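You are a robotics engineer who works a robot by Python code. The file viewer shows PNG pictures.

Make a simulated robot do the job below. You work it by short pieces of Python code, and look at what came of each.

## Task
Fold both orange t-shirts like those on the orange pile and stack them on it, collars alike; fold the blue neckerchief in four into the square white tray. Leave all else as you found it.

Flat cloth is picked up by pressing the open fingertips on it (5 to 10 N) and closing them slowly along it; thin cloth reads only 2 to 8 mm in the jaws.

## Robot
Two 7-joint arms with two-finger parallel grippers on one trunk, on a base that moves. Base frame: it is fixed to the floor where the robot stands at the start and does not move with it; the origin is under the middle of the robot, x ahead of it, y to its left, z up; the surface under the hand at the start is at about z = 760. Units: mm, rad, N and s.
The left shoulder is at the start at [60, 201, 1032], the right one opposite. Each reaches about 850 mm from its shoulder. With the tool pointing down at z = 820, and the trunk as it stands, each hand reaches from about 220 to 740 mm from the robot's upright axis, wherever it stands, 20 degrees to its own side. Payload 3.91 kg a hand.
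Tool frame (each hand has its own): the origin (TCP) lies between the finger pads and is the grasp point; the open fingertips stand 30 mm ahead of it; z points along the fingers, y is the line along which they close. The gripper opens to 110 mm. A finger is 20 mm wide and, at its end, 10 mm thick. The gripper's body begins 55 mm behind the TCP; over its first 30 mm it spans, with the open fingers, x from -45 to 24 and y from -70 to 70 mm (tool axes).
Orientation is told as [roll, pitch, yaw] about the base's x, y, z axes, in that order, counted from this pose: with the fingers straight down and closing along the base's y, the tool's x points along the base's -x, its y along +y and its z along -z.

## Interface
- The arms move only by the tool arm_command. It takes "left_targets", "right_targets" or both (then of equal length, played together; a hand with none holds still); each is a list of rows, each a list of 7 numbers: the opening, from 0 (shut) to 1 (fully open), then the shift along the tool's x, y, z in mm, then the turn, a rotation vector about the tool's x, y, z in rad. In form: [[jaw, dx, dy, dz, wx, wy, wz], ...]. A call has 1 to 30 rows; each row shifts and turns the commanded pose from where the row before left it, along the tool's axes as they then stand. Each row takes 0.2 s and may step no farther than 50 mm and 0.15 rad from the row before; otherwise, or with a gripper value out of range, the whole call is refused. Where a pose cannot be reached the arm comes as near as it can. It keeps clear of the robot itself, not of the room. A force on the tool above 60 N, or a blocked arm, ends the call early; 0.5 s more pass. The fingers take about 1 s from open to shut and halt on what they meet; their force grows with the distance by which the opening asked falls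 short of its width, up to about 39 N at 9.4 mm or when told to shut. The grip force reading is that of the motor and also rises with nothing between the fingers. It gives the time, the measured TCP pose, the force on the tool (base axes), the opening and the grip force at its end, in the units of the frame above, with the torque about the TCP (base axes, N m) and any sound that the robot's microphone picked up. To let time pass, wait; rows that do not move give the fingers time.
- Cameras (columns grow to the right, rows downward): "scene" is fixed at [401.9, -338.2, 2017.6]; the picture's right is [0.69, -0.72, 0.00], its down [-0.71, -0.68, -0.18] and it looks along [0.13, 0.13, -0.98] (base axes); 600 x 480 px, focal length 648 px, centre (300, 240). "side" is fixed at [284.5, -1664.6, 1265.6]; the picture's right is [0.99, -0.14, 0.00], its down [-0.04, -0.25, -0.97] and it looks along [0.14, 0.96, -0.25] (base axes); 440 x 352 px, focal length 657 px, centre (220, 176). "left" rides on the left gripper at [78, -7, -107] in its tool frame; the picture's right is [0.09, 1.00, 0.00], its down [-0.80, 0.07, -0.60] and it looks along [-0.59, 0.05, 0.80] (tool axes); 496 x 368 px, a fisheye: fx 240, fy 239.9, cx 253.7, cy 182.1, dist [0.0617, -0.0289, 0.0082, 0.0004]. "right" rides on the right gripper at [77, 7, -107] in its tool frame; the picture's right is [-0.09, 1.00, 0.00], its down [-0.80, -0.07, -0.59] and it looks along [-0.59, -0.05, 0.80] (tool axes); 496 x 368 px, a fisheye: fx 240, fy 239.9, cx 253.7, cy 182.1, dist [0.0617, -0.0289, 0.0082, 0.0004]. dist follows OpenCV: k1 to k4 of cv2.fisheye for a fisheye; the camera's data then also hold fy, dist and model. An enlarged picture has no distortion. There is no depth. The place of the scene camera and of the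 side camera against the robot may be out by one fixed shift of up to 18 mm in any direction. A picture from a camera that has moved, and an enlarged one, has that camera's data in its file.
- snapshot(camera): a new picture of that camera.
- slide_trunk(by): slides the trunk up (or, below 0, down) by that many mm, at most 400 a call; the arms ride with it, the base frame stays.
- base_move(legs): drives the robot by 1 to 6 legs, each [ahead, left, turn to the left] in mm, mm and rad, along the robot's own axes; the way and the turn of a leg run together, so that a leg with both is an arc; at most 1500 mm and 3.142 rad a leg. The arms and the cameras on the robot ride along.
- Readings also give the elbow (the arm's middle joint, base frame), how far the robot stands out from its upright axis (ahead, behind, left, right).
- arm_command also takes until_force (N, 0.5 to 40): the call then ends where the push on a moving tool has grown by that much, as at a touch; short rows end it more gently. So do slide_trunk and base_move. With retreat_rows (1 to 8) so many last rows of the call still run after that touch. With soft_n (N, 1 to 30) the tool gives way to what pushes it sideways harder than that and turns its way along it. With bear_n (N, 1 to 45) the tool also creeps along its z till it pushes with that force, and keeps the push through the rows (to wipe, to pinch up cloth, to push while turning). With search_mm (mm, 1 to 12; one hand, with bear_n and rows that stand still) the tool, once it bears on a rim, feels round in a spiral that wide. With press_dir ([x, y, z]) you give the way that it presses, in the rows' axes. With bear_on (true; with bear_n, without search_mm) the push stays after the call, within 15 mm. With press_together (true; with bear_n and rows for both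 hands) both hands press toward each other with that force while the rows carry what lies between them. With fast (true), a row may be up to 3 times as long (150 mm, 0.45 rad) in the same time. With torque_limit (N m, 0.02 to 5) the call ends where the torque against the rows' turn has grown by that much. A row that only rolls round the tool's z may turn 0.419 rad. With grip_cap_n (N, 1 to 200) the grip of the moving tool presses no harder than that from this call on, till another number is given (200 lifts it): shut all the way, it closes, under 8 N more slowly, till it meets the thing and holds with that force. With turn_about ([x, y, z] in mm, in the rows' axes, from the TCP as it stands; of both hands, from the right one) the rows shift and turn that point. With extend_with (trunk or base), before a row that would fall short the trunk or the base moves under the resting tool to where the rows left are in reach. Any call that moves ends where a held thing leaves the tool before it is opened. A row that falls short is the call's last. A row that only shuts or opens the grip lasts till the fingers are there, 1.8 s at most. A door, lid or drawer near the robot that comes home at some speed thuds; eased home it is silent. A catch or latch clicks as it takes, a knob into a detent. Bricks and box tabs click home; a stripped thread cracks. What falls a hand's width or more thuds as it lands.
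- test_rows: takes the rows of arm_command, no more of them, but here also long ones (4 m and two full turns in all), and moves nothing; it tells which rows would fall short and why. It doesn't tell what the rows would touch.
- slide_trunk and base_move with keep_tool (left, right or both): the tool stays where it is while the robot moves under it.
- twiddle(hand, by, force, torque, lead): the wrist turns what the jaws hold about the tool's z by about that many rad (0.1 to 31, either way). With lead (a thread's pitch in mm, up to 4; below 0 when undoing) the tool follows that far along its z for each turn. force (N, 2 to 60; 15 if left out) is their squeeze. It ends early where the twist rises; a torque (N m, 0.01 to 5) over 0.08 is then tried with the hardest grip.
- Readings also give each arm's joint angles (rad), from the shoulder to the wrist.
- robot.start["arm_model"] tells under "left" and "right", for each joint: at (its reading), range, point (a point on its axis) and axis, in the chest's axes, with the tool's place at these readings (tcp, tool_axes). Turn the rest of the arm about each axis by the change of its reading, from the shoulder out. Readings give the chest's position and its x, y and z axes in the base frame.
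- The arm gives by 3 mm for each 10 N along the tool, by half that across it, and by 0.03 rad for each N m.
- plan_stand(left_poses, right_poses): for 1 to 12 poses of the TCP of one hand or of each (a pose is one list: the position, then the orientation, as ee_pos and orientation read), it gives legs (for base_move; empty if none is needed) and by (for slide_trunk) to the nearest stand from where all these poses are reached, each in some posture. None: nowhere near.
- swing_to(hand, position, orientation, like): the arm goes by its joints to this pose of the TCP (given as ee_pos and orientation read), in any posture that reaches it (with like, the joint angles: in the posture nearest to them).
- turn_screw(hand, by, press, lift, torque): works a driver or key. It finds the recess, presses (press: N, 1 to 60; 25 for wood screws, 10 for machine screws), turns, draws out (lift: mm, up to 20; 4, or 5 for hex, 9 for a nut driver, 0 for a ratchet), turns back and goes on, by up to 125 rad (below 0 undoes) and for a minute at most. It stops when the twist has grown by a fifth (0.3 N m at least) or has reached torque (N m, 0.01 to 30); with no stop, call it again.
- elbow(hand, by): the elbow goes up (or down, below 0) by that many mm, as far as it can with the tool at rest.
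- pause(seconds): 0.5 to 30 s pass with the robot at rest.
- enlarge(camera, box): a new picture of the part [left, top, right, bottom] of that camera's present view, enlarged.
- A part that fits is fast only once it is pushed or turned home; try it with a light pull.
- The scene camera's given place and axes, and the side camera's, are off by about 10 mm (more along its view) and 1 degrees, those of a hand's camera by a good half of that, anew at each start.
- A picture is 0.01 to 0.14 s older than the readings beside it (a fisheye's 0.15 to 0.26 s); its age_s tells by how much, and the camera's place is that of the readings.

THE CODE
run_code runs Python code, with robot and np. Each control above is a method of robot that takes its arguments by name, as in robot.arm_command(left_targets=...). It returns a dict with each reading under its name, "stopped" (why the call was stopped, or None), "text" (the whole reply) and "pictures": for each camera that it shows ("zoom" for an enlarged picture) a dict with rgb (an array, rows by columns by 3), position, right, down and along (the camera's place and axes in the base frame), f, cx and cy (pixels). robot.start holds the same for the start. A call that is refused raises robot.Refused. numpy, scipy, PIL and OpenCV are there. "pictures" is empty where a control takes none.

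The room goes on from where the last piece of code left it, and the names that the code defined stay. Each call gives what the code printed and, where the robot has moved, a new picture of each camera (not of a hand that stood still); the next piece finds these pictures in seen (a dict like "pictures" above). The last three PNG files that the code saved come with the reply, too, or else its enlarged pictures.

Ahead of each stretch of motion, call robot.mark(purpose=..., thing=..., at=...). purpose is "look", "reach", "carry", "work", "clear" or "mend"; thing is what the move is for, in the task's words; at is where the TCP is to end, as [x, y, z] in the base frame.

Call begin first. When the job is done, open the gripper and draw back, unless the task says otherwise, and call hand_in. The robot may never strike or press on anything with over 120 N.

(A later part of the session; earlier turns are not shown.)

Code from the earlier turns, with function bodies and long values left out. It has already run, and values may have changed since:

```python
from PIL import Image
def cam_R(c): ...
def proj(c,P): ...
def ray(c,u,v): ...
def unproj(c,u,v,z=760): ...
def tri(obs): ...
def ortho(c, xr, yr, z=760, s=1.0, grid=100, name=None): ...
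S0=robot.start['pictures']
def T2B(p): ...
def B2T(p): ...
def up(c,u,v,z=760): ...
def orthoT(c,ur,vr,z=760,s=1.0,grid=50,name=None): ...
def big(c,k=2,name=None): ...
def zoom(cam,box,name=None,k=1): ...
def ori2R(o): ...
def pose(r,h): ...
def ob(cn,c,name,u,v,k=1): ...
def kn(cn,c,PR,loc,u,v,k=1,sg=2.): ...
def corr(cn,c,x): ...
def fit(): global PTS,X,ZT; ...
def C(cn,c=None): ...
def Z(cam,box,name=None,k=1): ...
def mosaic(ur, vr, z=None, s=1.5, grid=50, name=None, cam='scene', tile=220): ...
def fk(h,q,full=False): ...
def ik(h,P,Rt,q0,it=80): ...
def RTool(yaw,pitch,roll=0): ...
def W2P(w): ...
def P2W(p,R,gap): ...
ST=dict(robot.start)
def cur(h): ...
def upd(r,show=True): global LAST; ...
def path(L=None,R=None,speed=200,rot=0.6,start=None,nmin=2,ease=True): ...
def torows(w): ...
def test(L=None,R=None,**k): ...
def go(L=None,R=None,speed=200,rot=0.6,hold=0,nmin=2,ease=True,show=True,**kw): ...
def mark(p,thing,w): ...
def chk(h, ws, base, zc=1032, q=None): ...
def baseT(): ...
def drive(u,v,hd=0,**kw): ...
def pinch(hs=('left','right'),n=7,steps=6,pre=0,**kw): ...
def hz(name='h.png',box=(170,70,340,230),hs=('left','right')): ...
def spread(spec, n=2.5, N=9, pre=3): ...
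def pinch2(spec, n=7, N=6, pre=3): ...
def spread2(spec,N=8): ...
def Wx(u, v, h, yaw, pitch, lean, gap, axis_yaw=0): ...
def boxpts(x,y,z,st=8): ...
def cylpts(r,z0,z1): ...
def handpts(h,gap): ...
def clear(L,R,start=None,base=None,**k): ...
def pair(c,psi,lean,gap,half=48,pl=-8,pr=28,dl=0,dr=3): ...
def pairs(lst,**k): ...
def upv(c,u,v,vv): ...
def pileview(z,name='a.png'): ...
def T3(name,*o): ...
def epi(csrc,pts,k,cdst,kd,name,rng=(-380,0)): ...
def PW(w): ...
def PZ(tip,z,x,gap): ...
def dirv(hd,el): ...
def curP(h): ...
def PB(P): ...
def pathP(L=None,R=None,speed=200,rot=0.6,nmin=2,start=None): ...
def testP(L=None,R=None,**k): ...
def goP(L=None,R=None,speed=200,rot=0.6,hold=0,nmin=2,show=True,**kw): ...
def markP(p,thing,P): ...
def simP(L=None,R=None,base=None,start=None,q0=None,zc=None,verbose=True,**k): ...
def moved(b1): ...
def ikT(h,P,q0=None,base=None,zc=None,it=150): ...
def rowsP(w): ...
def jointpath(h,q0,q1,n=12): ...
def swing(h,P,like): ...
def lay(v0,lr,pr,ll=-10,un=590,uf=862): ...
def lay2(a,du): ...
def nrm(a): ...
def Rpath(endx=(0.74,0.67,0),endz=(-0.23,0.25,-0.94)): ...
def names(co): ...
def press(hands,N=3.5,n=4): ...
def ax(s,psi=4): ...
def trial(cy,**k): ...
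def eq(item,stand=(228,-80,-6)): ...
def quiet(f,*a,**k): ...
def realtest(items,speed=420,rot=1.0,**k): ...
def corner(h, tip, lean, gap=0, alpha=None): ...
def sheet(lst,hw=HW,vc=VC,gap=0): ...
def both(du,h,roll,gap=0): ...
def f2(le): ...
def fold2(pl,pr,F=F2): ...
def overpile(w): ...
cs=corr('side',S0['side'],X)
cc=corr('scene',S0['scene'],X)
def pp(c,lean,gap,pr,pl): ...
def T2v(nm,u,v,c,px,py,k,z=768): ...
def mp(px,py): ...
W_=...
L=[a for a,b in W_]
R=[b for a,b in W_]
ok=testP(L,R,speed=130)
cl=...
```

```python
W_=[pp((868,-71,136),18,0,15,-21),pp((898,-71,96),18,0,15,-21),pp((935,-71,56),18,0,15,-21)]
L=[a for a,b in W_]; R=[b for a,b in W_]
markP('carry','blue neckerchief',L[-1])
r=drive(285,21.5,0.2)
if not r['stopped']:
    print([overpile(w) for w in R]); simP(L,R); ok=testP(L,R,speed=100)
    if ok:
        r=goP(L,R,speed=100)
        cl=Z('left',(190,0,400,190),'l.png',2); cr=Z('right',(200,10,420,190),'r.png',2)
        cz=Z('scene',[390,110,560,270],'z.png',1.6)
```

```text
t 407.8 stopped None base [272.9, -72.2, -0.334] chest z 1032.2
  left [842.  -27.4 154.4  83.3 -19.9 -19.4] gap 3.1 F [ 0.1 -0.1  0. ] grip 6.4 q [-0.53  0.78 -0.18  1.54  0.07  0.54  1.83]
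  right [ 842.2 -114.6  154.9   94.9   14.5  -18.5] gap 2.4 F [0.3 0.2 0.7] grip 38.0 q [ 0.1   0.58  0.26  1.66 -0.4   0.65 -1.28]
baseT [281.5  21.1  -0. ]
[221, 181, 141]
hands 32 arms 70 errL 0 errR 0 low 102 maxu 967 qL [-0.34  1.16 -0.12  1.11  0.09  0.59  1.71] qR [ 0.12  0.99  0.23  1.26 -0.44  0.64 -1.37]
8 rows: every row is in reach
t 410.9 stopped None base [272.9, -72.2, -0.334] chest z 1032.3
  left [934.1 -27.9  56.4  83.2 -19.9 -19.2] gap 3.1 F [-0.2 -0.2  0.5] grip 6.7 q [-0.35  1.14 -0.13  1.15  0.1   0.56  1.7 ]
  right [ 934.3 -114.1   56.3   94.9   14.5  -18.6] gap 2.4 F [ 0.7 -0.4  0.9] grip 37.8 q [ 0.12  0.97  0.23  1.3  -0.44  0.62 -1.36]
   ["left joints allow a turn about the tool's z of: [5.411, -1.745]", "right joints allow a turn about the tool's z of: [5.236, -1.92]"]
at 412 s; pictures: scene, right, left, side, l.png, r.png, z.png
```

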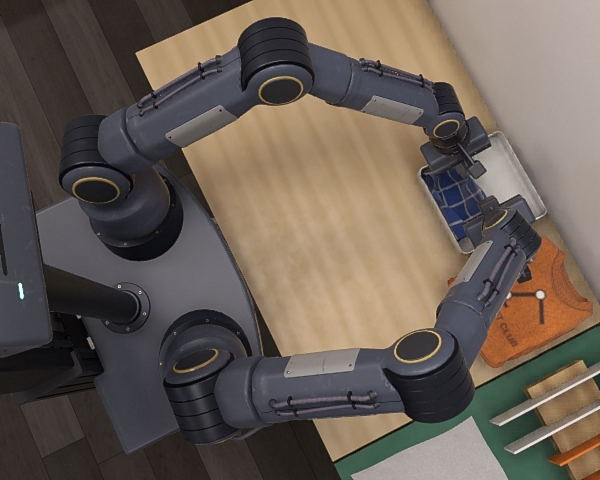

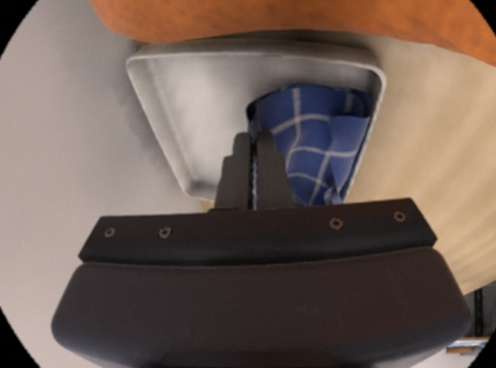

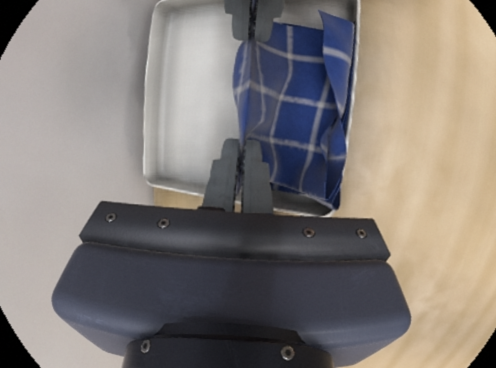

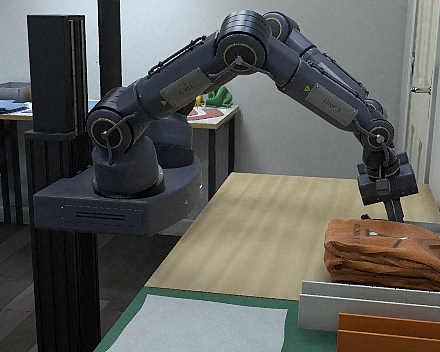

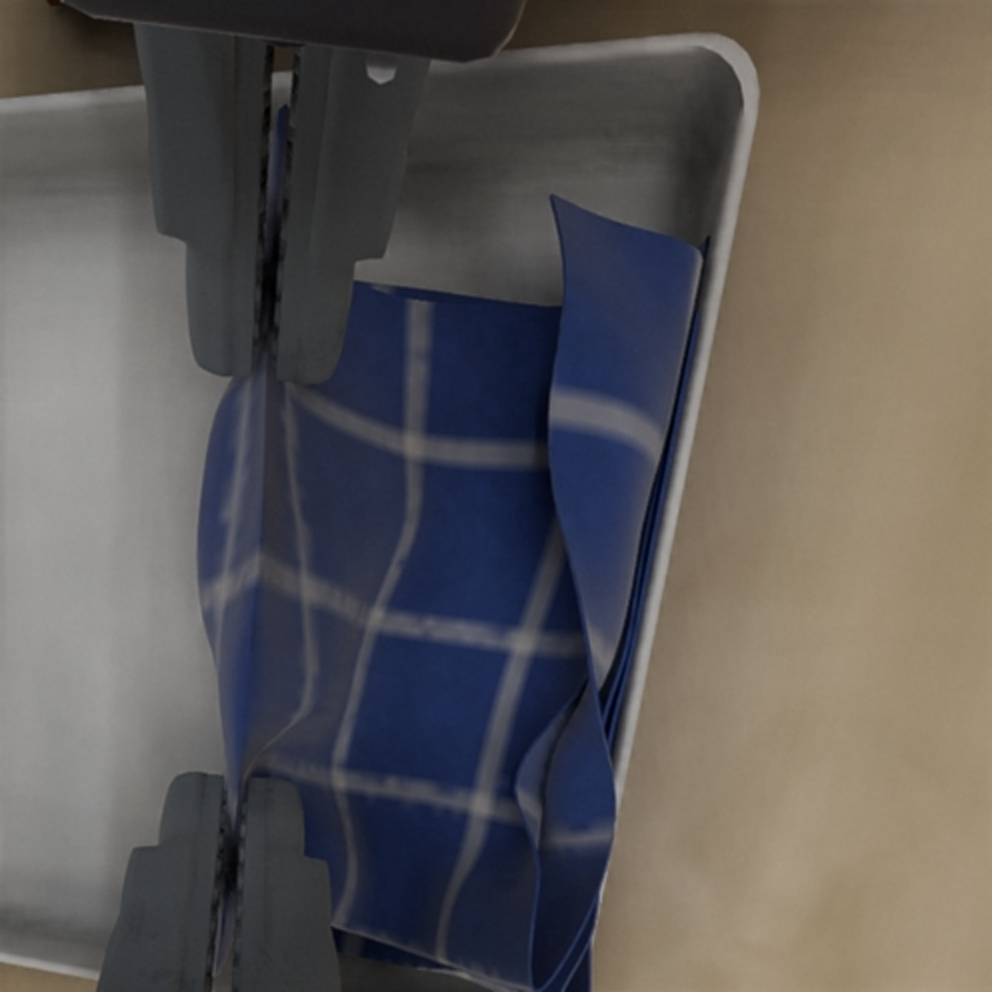

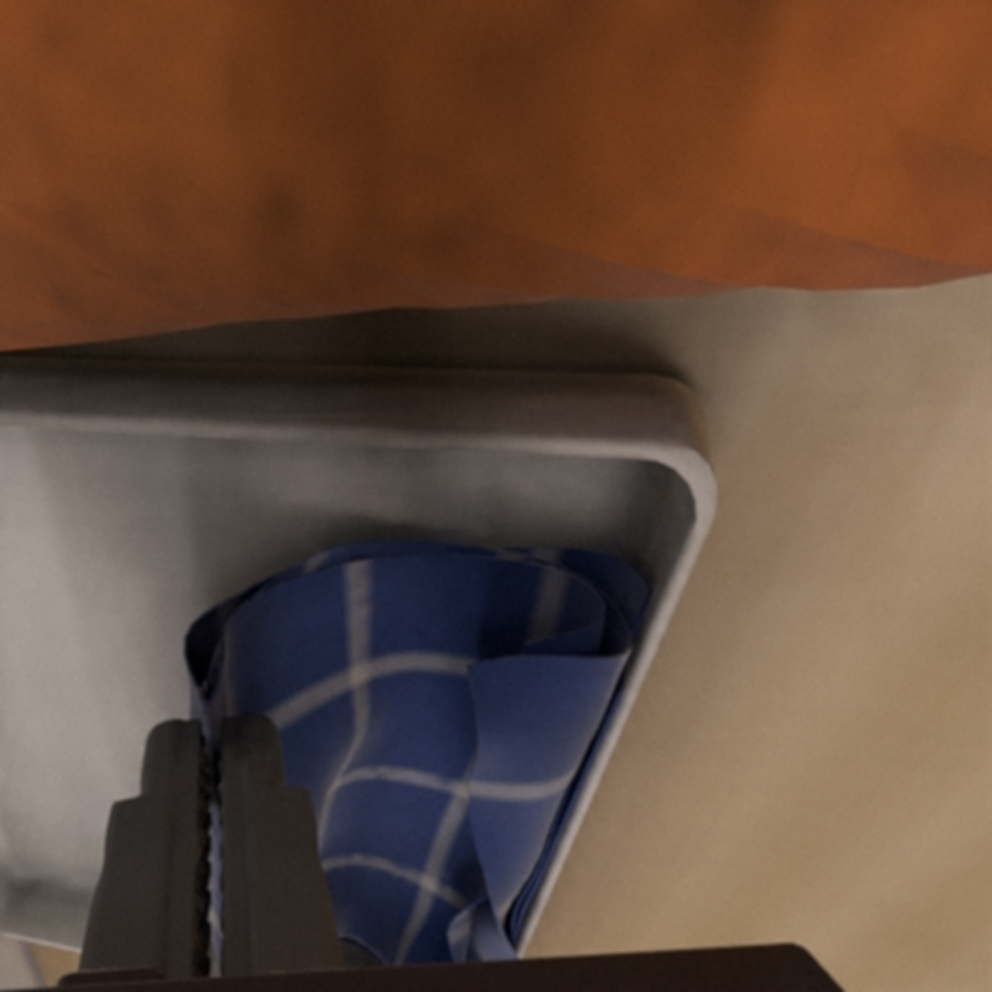

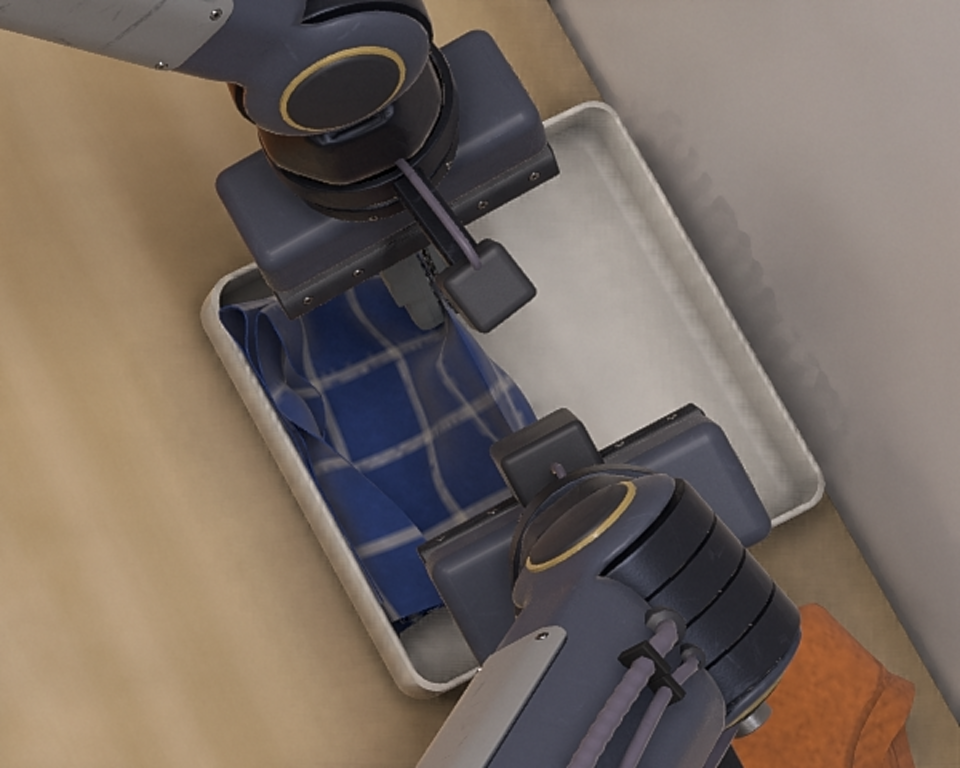

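```python
W_=[pp((965,-71,40),18,0,14,-22),pp((1000,-71,27),18,0,13,-23)]
L=[a for a,b in W_]; R=[b for a,b in W_]
print([overpile(w) for w in R]); simP(L,R); ok=testP(L,R,speed=80)
if ok:
    markP('carry','blue neckerchief',L[-1])
    r=goP(L,R,speed=80)
    cl=Z('left',(200,0,440,210),'l.png',2); cr=Z('right',(210,20,450,210),'r.png',2)
    cz=Z('scene',[390,110,560,270],'z.png',1.6)
```

```text
[127, 117]
hands 32 arms 69 errL 0 errR 0 low 71 maxu 1032 qL [-0.25  1.41 -0.08  0.66  0.11  0.78  1.64] qR [ 0.09  1.22  0.23  0.87 -0.44  0.8  -1.43]
6 rows: every row is in reach
t 413.4 stopped None base [272.9, -72.2, -0.334] chest z 1032.3
  left [1000.5  -27.5   27.3   82.5  -22.   -19.5] gap 3.4 F [-0.3 -0.2  0.7] grip 7.7 q [-0.25  1.37 -0.09  0.72  0.12  0.75  1.63]
  right [1000.4 -114.6   27.5   93.9   12.4  -18.5] gap 2.4 F [0.5 0.4 0.8] grip 37.7 q [ 0.09  1.19  0.23  0.91 -0.45  0.77 -1.41]
   ["left joints allow a turn about the tool's z of: [5.061, -1.571]", "right joints allow a turn about the tool's z of: [5.061, -1.745]"]
at 414 s; pictures: scene, right, left, side, l.png, r.png, z.png
```

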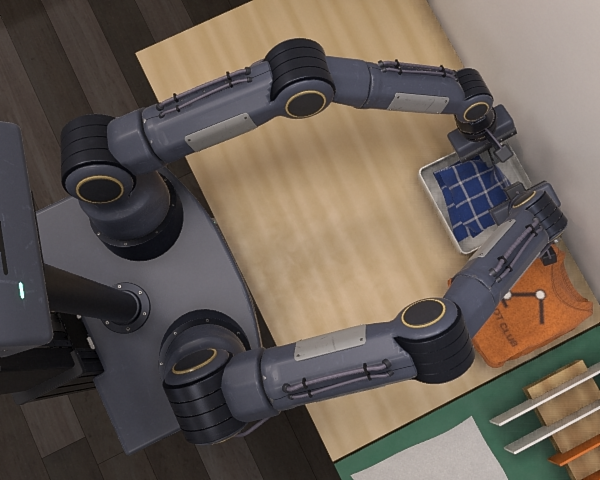

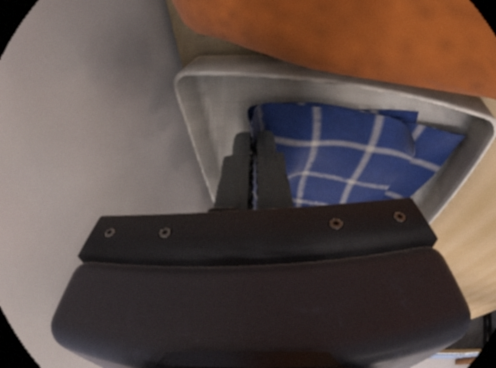

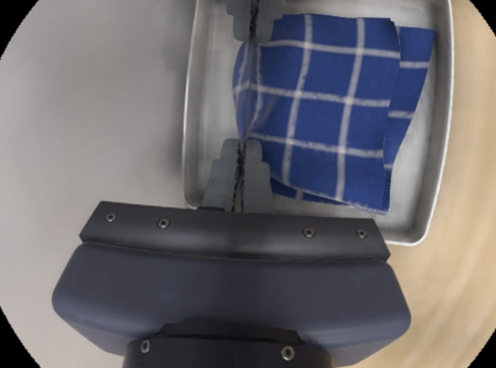

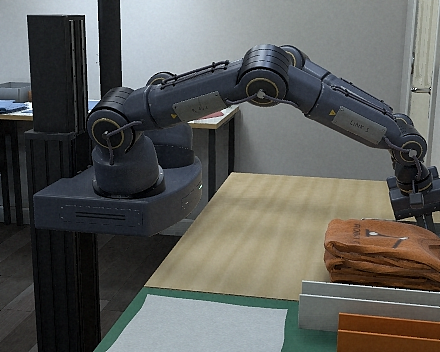

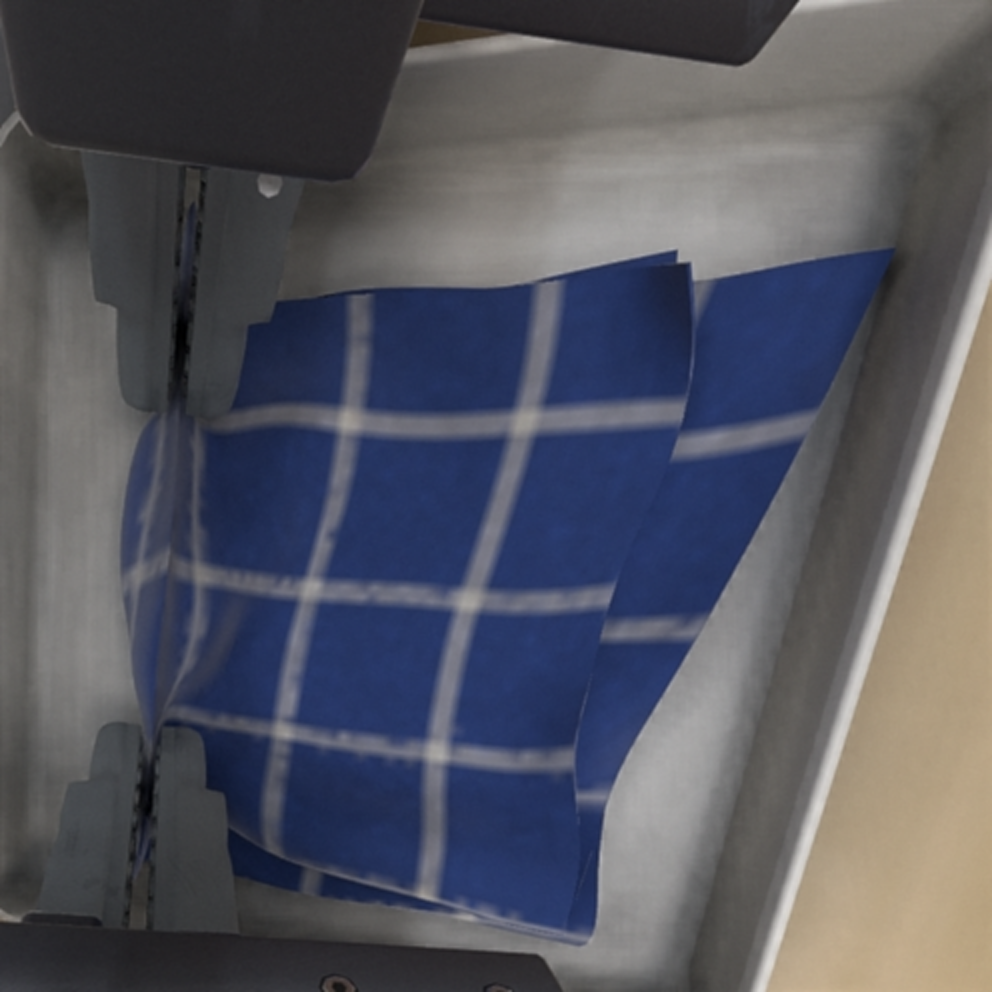

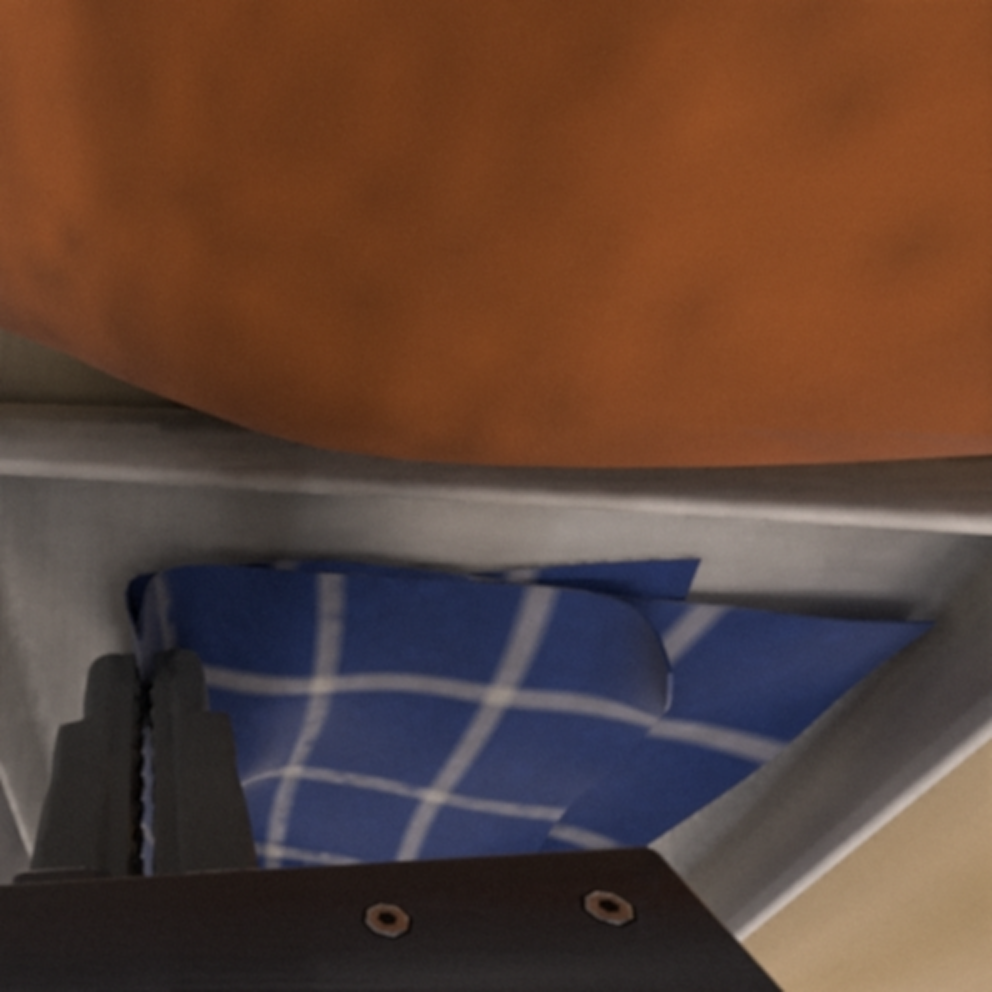

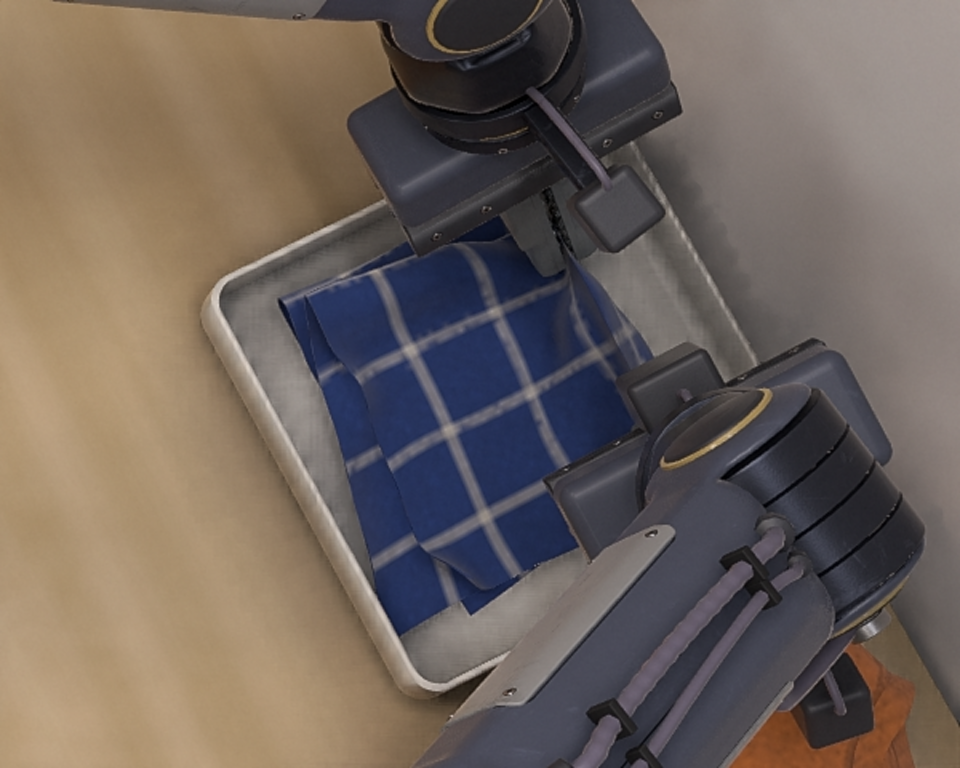

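```python
T3('c4',(cl,690,264,2),(cr,668,710,2)); T3('c3',(cl,894,248,2),(cr,932,622,2)); T3('c2?',(cl,677,251,2),(cr,698,559,2))
T3('x1',(cl,524,420,2),(cr,499,694,2)); T3('x2',(cl,350,421,2),(cr,322,686,2)); T3('x3',(cl,470,600,2),(cr,432,796,2)); T3('x4',(cl,311,588,2),(cr,292,772,2))
T3('cL',(cl,585,942,2),(cz,279,299,1.6)); T3('x5',(cl,436,753,2),(cz,410,350,1.6)); T3('x6',(cl,284,731,2),(cz,495,313,1.6))
T3('tabmid',(cl,170,562,2),(cz,601,352,1.6))
orthoT(cl,(840,1060),(-185,40),z=768,s=4,name='o.png')
```

```text
c4 [ 904.1 -125.9   27.2] [1. 1.]
c3 [ 866.2 -135.7    8.5] [0.4 0.4]
c2? [ 901.2 -140.8    2.4] [0.1 0.1]
x1 [ 925.3 -108.1    6.7] [0.1 0.1]
x2 [ 963.3 -107.1   10.3] [0.2 0.2]
x3 [930.5 -69.9   5.6] [0.5 0.5]
x4 [968.2 -71.    5.8] [0.3 0.3]
cL [890.2   8.    8.9] [0.6 0.6]
x5 [931.3 -33.8  -0.7] [0.9 0.9]
x6 [971.9 -35.4  -4.2] [1. 1.]
tabmid [999.7 -73.2  13.6] [3.5 3.5]
at 414 s; pictures: o.png
```

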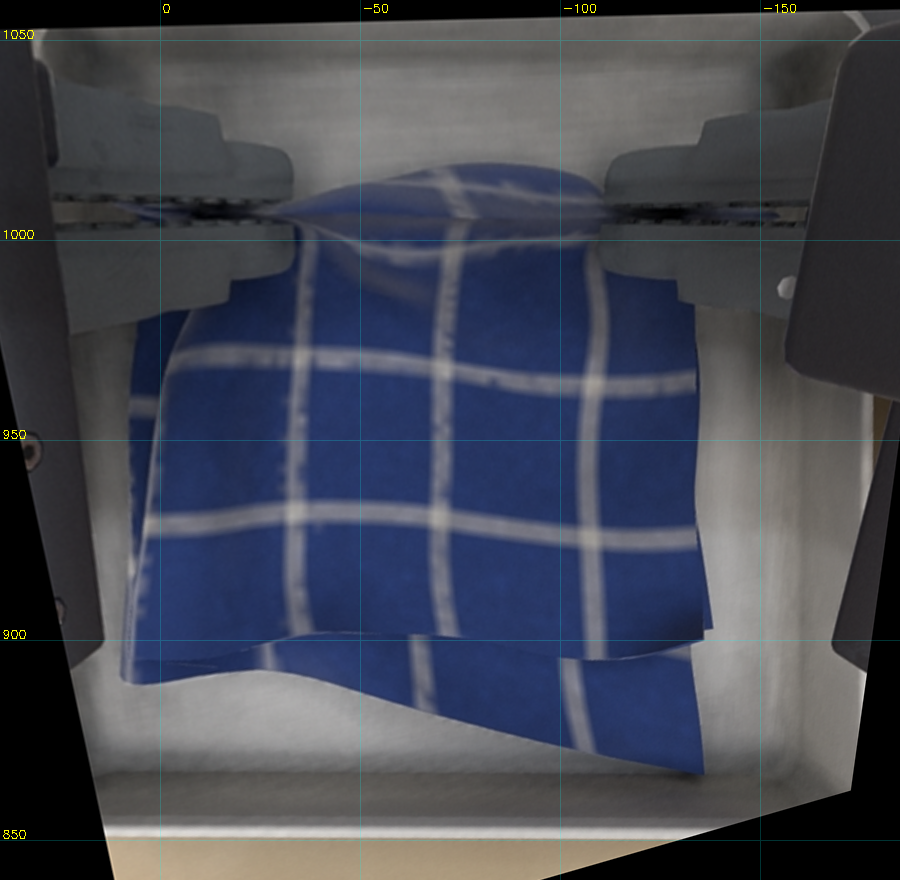

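```python
WA=[pp((1006,-71,28),19,16,13,-23)]
WB=[pp((1020,-71,42),27,16,13,-23),pp((1016,-71,70),26,16,14,-22),pp((990,-71,115),20,16,15,-21)]
L=[a for a,b in WA+WB]; R=[b for a,b in WA+WB]
print([overpile(w) for w in R]); simP(L,R); ok=testP(L,R,speed=80)
if ok:
    markP('clear','blue neckerchief',L[-1])
    r=goP(L[:1],R[:1],speed=60,nmin=3,hold=1,show=False)
    if not r['stopped']: r=goP(L[1:],R[1:],speed=80)
    cl=Z('left',(180,0,400,200),'l.png',2); cr=Z('right',(190,10,410,200),'r.png',2)
    cz=Z('scene',[390,110,560,270],'z.png',1.6)
```

```text
[117, 122, 149, 198]
hands 32 arms 69 errL 0 errR 0 low 70 maxu 1040 qL [-0.34  1.22 -0.15  0.78  0.1   0.82  1.71] qR [ 0.08  1.04  0.28  0.97 -0.42  0.85 -1.43]
8 rows: every row is in reach
t 416.9 stopped None base [272.9, -72.2, -0.334] chest z 1032.3
  left [990.3 -27.5 115.7  82.4 -19.5 -21.4] gap 16.3 F [ 0.2 -0.2  0. ] grip 0.1 q [-0.35  1.19 -0.15  0.84  0.1   0.8   1.7 ]
  right [ 990.  -115.1  115.4   95.6   13.9  -21. ] gap 15.6 F [ 0.6 -0.5  0.6] grip 0.1 q [ 0.08  1.    0.27  1.02 -0.42  0.83 -1.42]
   ["left joints allow a turn about the tool's z of: [5.061, -1.571]", "right joints allow a turn about the tool's z of: [5.061, -1.745]"]
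at 417 s; pictures: scene, right, left, side, l.png, r.png, z.png
```

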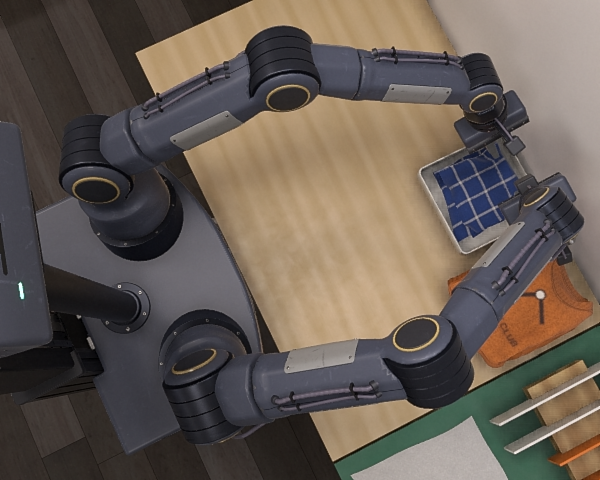

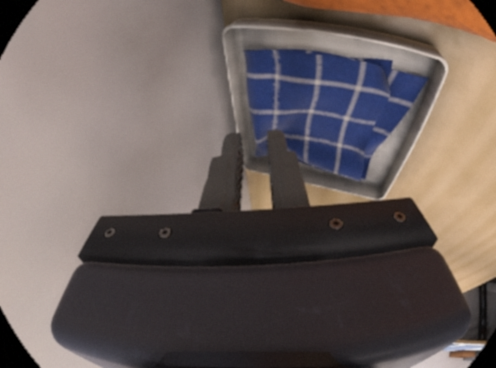

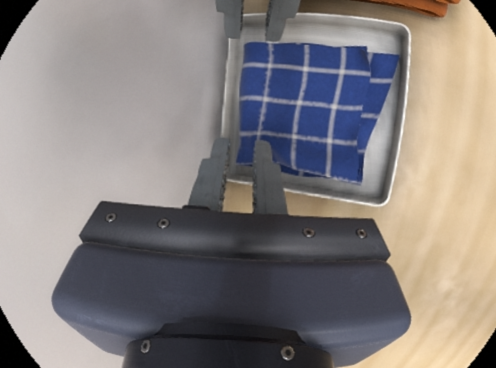

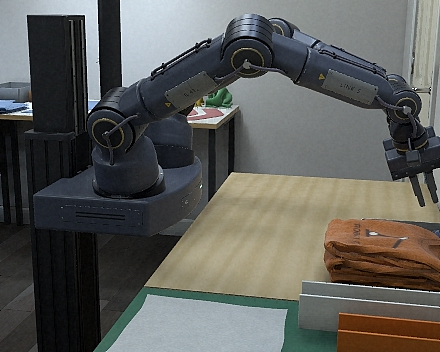

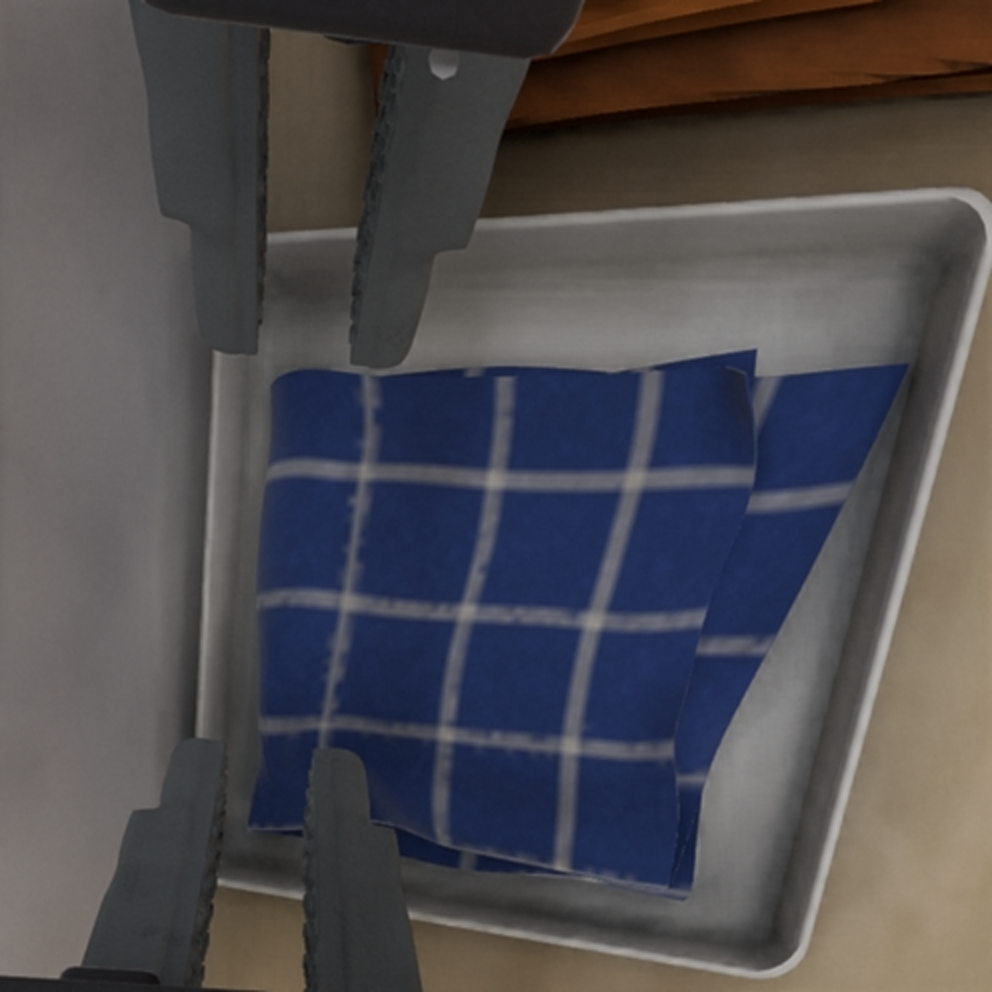

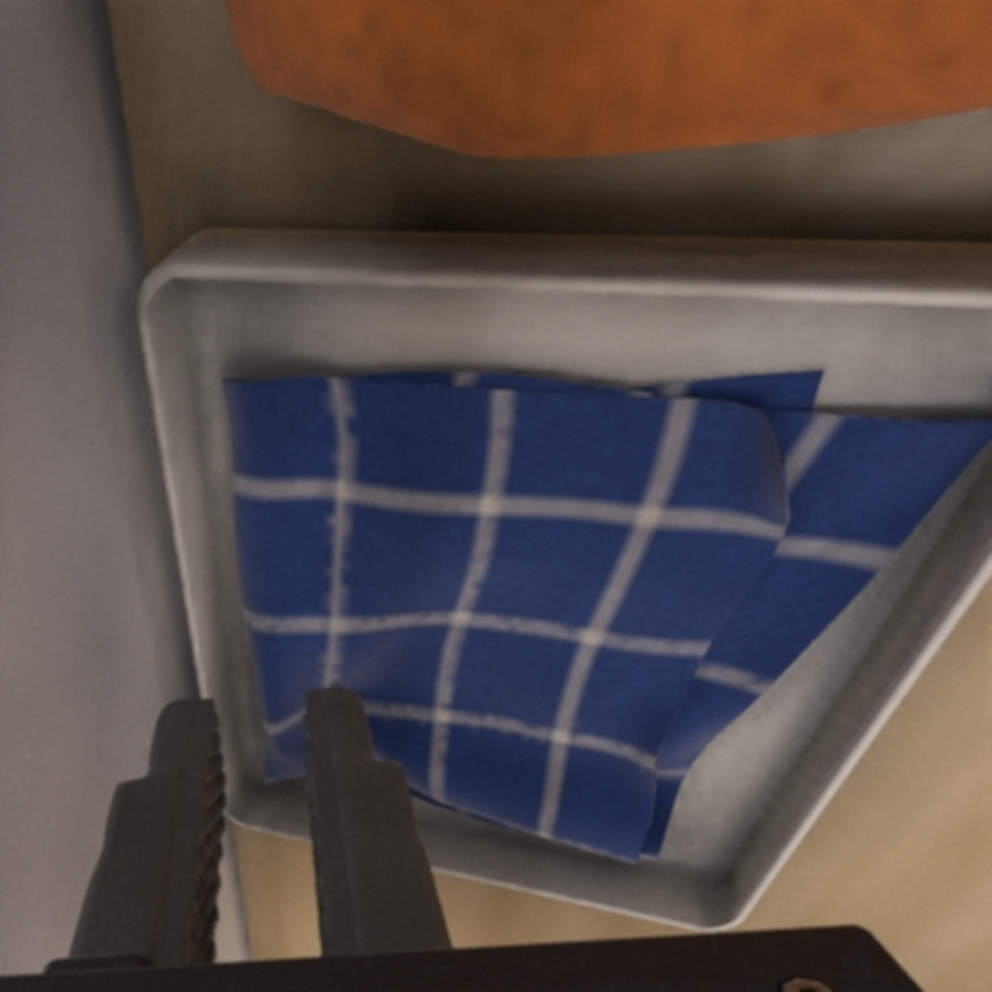

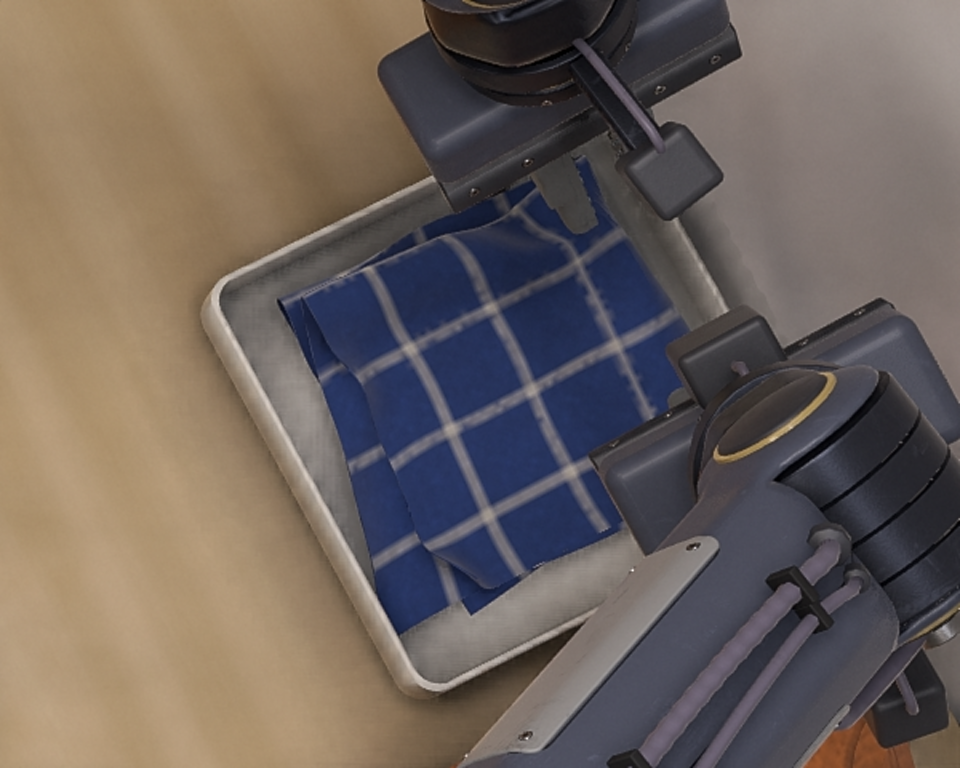

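```python
T3('c4',(cl,727,367,2),(cr,781,528,2)); T3('c2',(cl,756,350,2),(cr,824,371,2))
T3('x1',(cl,635,480,2),(cr,650,518,2)); T3('x2',(cl,497,479,2),(cr,489,505,2)); T3('x2b',(cl,366,472,2),(cr,344,491,2));T3('foldR',(cl,267,474,2),(cr,235,484,2))
T3('x3',(cl,593,621,2),(cr,593,637,2)); T3('x4',(cl,466,611,2),(cr,462,619,2));T3('x4b',(cl,347,602,2),(cr,337,625,2));T3('foldM',(cl,258,602,2),(cr,245,618,2))
T3('x5',(cl,571,745,2),(cr,562,737,2)); T3('x6',(cl,446,734,2),(cr,442,716,2)); T3('foldL',(cl,260,725,2),(cr,268,730,2)); T3('foldLc',(cl,248,829,2),(cr,266,780,2))
T3('e1',(cl,563,866,2),(cr,546,835,2)); T3('e2',(cl,443,843,2),(cr,438,797,2)); T3('cL',(cl,686,899,2),(cr,637,861,2))
T3('x6b',(cl,328,724,2),(cz,581,262,1.6)); T3('e2b',(cl,443,843,2),(cz,450,237,1.6))
o1=orthoT(cl,(840,1060),(-185,40),z=768,s=3); o2=orthoT(cz,(840,1060),(-185,40),z=768,s=3); Image.fromarray(np.hstack([o1,o2])).save('o.png')
cr3=Z('right',(290,30,440,150),'r.png',2)
```

```text
c4 [ 907.3 -125.9   41.6] [4. 4.]
c2 [ 900.4 -141.3    3.6] [1. 1.]
x1 [ 925.5 -108.2    8.1] [0.7 0.7]
x2 [ 964.5 -107.9    8.2] [0. 0.]
x2b [1003.8 -108.9    9.9] [0.3 0.3]
foldR [1036.2 -108.     9.8] [0.4 0.4]
x3 [930.4 -70.3   5.9] [0.7 0.7]
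x4 [968.2 -70.9   6.2] [0.7 0.7]
x4b [1004.1  -70.6   17. ] [0.4 0.4]
foldM [1033.9  -68.9   17.5] [0.1 0.1]
x5 [931.  -33.7   8.9] [0.4 0.4]
x6 [969.9 -32.9   7.3] [0.3 0.3]
foldL [1026.4  -31.    26.5] [0.6 0.6]
foldLc [1033.     5.7   16. ] [0.2 0.2]
e1 [927.7   1.9  19.9] [0.3 0.3]
e2 [966.5   1.9  11.5] [0.4 0.4]
cL [894.2   6.7  19.4] [2. 2.]
x6b [1011.4  -33.     3.8] [1.2 1.2]
e2b [965.6   0.1  11.8] [1.7 1.7]
at 417 s; pictures: o.png, r.png
```

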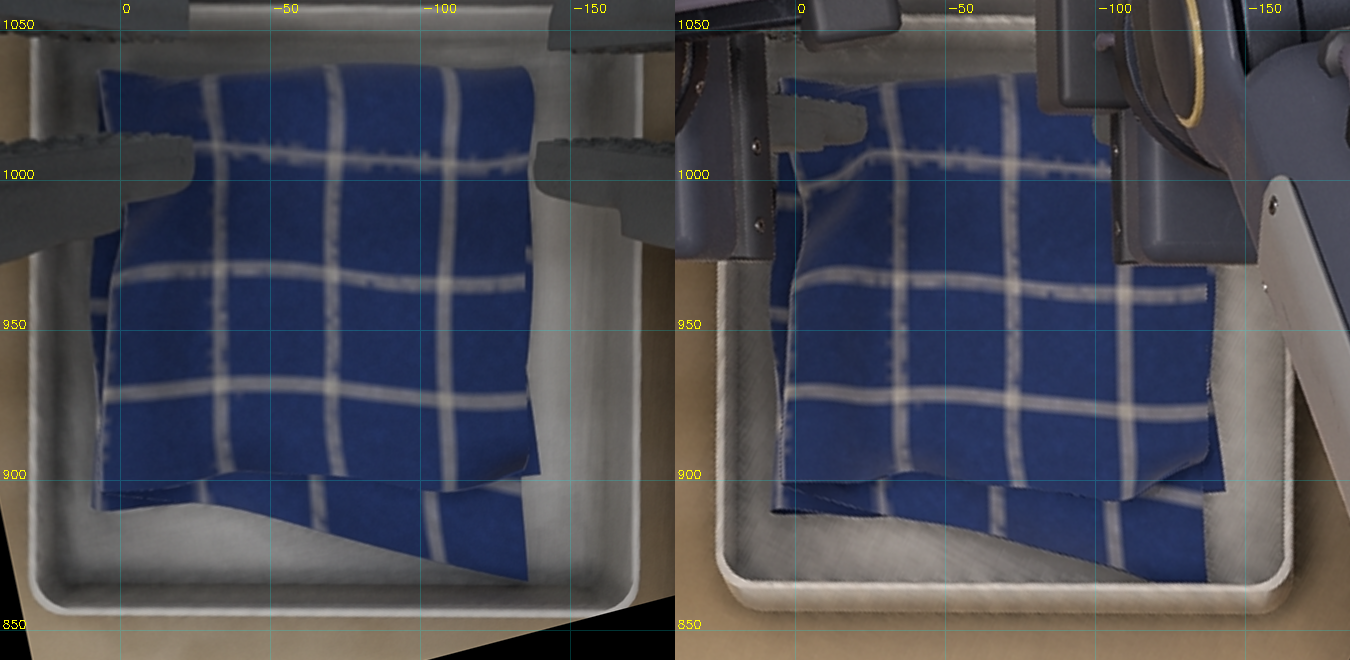

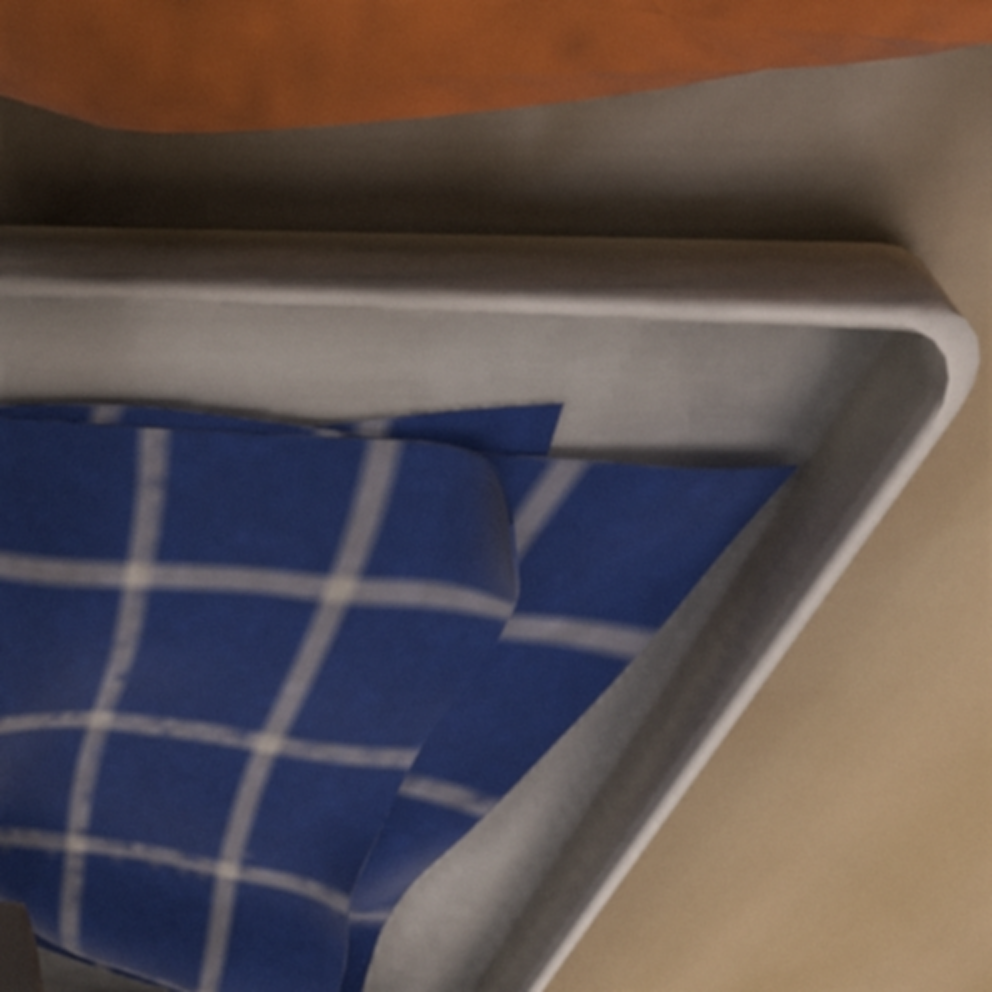

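```python
def lw(u,v,h,lean,pl,gap,psi=90): return Wx(u,v,h,psi,pl,lean,gap,psi)
L1=[lw(1008,-26,60,20,-16,6),lw(1017,-24,32,18,-12,2),lw(1017,-24,13,18,-10,2)]
R1=[lw(940,-150,150,16,15,30),lw(880,-190,175,12,15,45),lw(830,-215,190,10,15,55)]
L2=[lw(1008,-30,38,17,-10,2),lw(955,-92,34,10,-10,2),lw(928,-110,13,6,-10,2),lw(906,-124,11,5,-10,2),lw(903,-126,9,5,-10,2)]
R2=[lw(790,-232,200,8,14,65),lw(740,-250,205,6,12,75),lw(700,-265,205,4,10,85),lw(675,-275,205,2,10,90),lw(670,-277,205,2,10,90)]
print([overpile(w) for w in L1+L2],[overpile(w) for w in R1+R2])
simP(L1+L2,R1+R2); testP(L1+L2,R1+R2)
```

```text
[None, None, None, None, None, 154, 150, 148] [203, 169, 184, 196, 283, None, None, None]
hands 27 arms 71 errL 0 errR 0 low 67 maxu 1047 qL [-0.54  1.54 -0.25  0.55  0.06  1.07  2.05] qR [ 0.5   0.15  0.3   1.87 -0.24  1.07 -1.67]
12 rows: every row is in reach
at 417 s; pictures: scene, side
```

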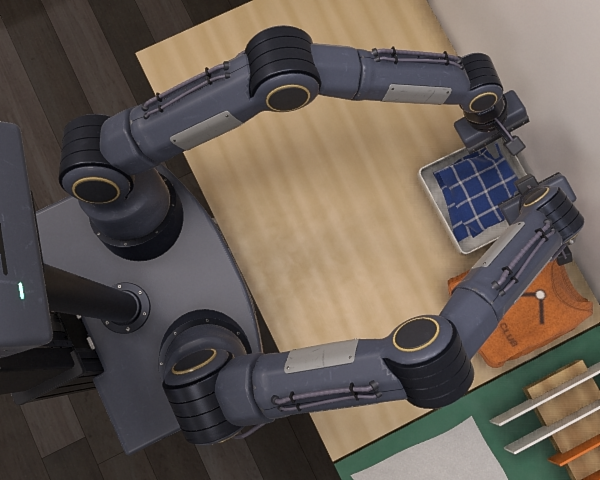

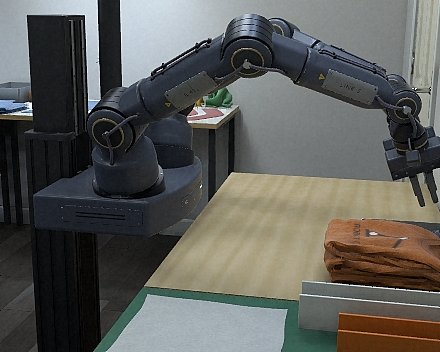

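```python
L1=[lw(1005,-26,62,21,-16,6),lw(1014,-24,34,21,-12,2),lw(1014,-24,13,21,-10,2)]
L2=[lw(1008,-27,38,19,-10,2),lw(955,-92,34,12,-10,2),lw(928,-110,14,7,-10,2),lw(906,-124,11,6,-10,2),lw(903,-126,9,6,-10,2)]
L3=[lw(901,-125,40,6,-10,2),lw(890,-105,85,8,-12,15)]
simP(L1+L2+L3,R1+R2+R2[-1:]*2)
markP('work','blue neckerchief',L1[-1])
r=goP(L1,R1,speed=150)
if not r['stopped']:
    markP('work','blue neckerchief',L2[-1])
    r=goP(L2,R2,speed=110,hold=1)
if not r['stopped']:
    markP('clear','blue neckerchief',L3[-1])
    r=goP(L3,None,speed=120)
cl=Z('left',(120,0,380,210),'l.png',2); cz=Z('scene',[390,110,560,270],'z.png',1.6)
```

```text
hands 27 arms 71 errL 0 errR 0 low 64 maxu 1039 qL [-0.59  1.27 -0.25  0.87  0.07  0.97  2.02] qR [ 0.5   0.15  0.3   1.87 -0.24  1.07 -1.67]
t 419.3 stopped None base [272.9, -72.2, -0.334] chest z 1032.3
  left [1013.4  -24.9   12.    86.1   -9.6  -21.1] gap 0.0 F [-0.1  0.1  0.3] grip 0.1 q [-0.38  1.47 -0.29  0.6   0.03  0.79  1.84]
  right [ 829.4 -215.8  189.8   92.4   15.1  -10.3] gap 55.8 F [ 0.5 -0.3  0.6] grip 0.1 q [ 0.32  0.52  0.34  1.5  -0.28  0.99 -1.52]
   ["left joints allow a turn about the tool's z of: [5.061, -1.222]", "right joints allow a turn about the tool's z of: [5.411, -1.92]"]
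t 422.0 stopped None base [272.9, -72.2, -0.334] chest z 1032.3
  left [ 903.9 -125.8    9.3   89.1  -10.    -6.3] gap 2.0 F [0.3 0.2 1.9] grip 0.0 q [-0.56  1.49 -0.27  0.66  0.08  1.    2.04]
  right [ 669.8 -277.3  204.9   90.5    9.8   -2. ] gap 89.8 F [ 0.4 -0.2  0.4] grip 0.0 q [ 0.48  0.13  0.29  1.89 -0.24  1.07 -1.67]
   ["left joints allow a turn about the tool's z of: [5.236, -1.047]", "right joints allow a turn about the tool's z of: [4.712, -1.396]"]
t 423.5 stopped None base [272.9, -72.2, -0.334] chest z 1031.9
  left [ 889.6 -104.9   84.7   88.3  -11.5   -8.2] gap 15.0 F [-0.2 -0.3  0.3] grip 0.0 q [-0.6   1.24 -0.24  0.91  0.04  0.95  2.03]
  right [ 670.2 -277.3  204.7   90.5    9.8   -1.9] gap 89.8 F [ 0.5 -0.   0.5] grip 0.1 q [ 0.48  0.13  0.29  1.89 -0.24  1.07 -1.67]
   ["left joints allow a turn about the tool's z of: [5.411, -1.222]"]
at 423 s; pictures: scene, right, left, side, l.png, z.png
```

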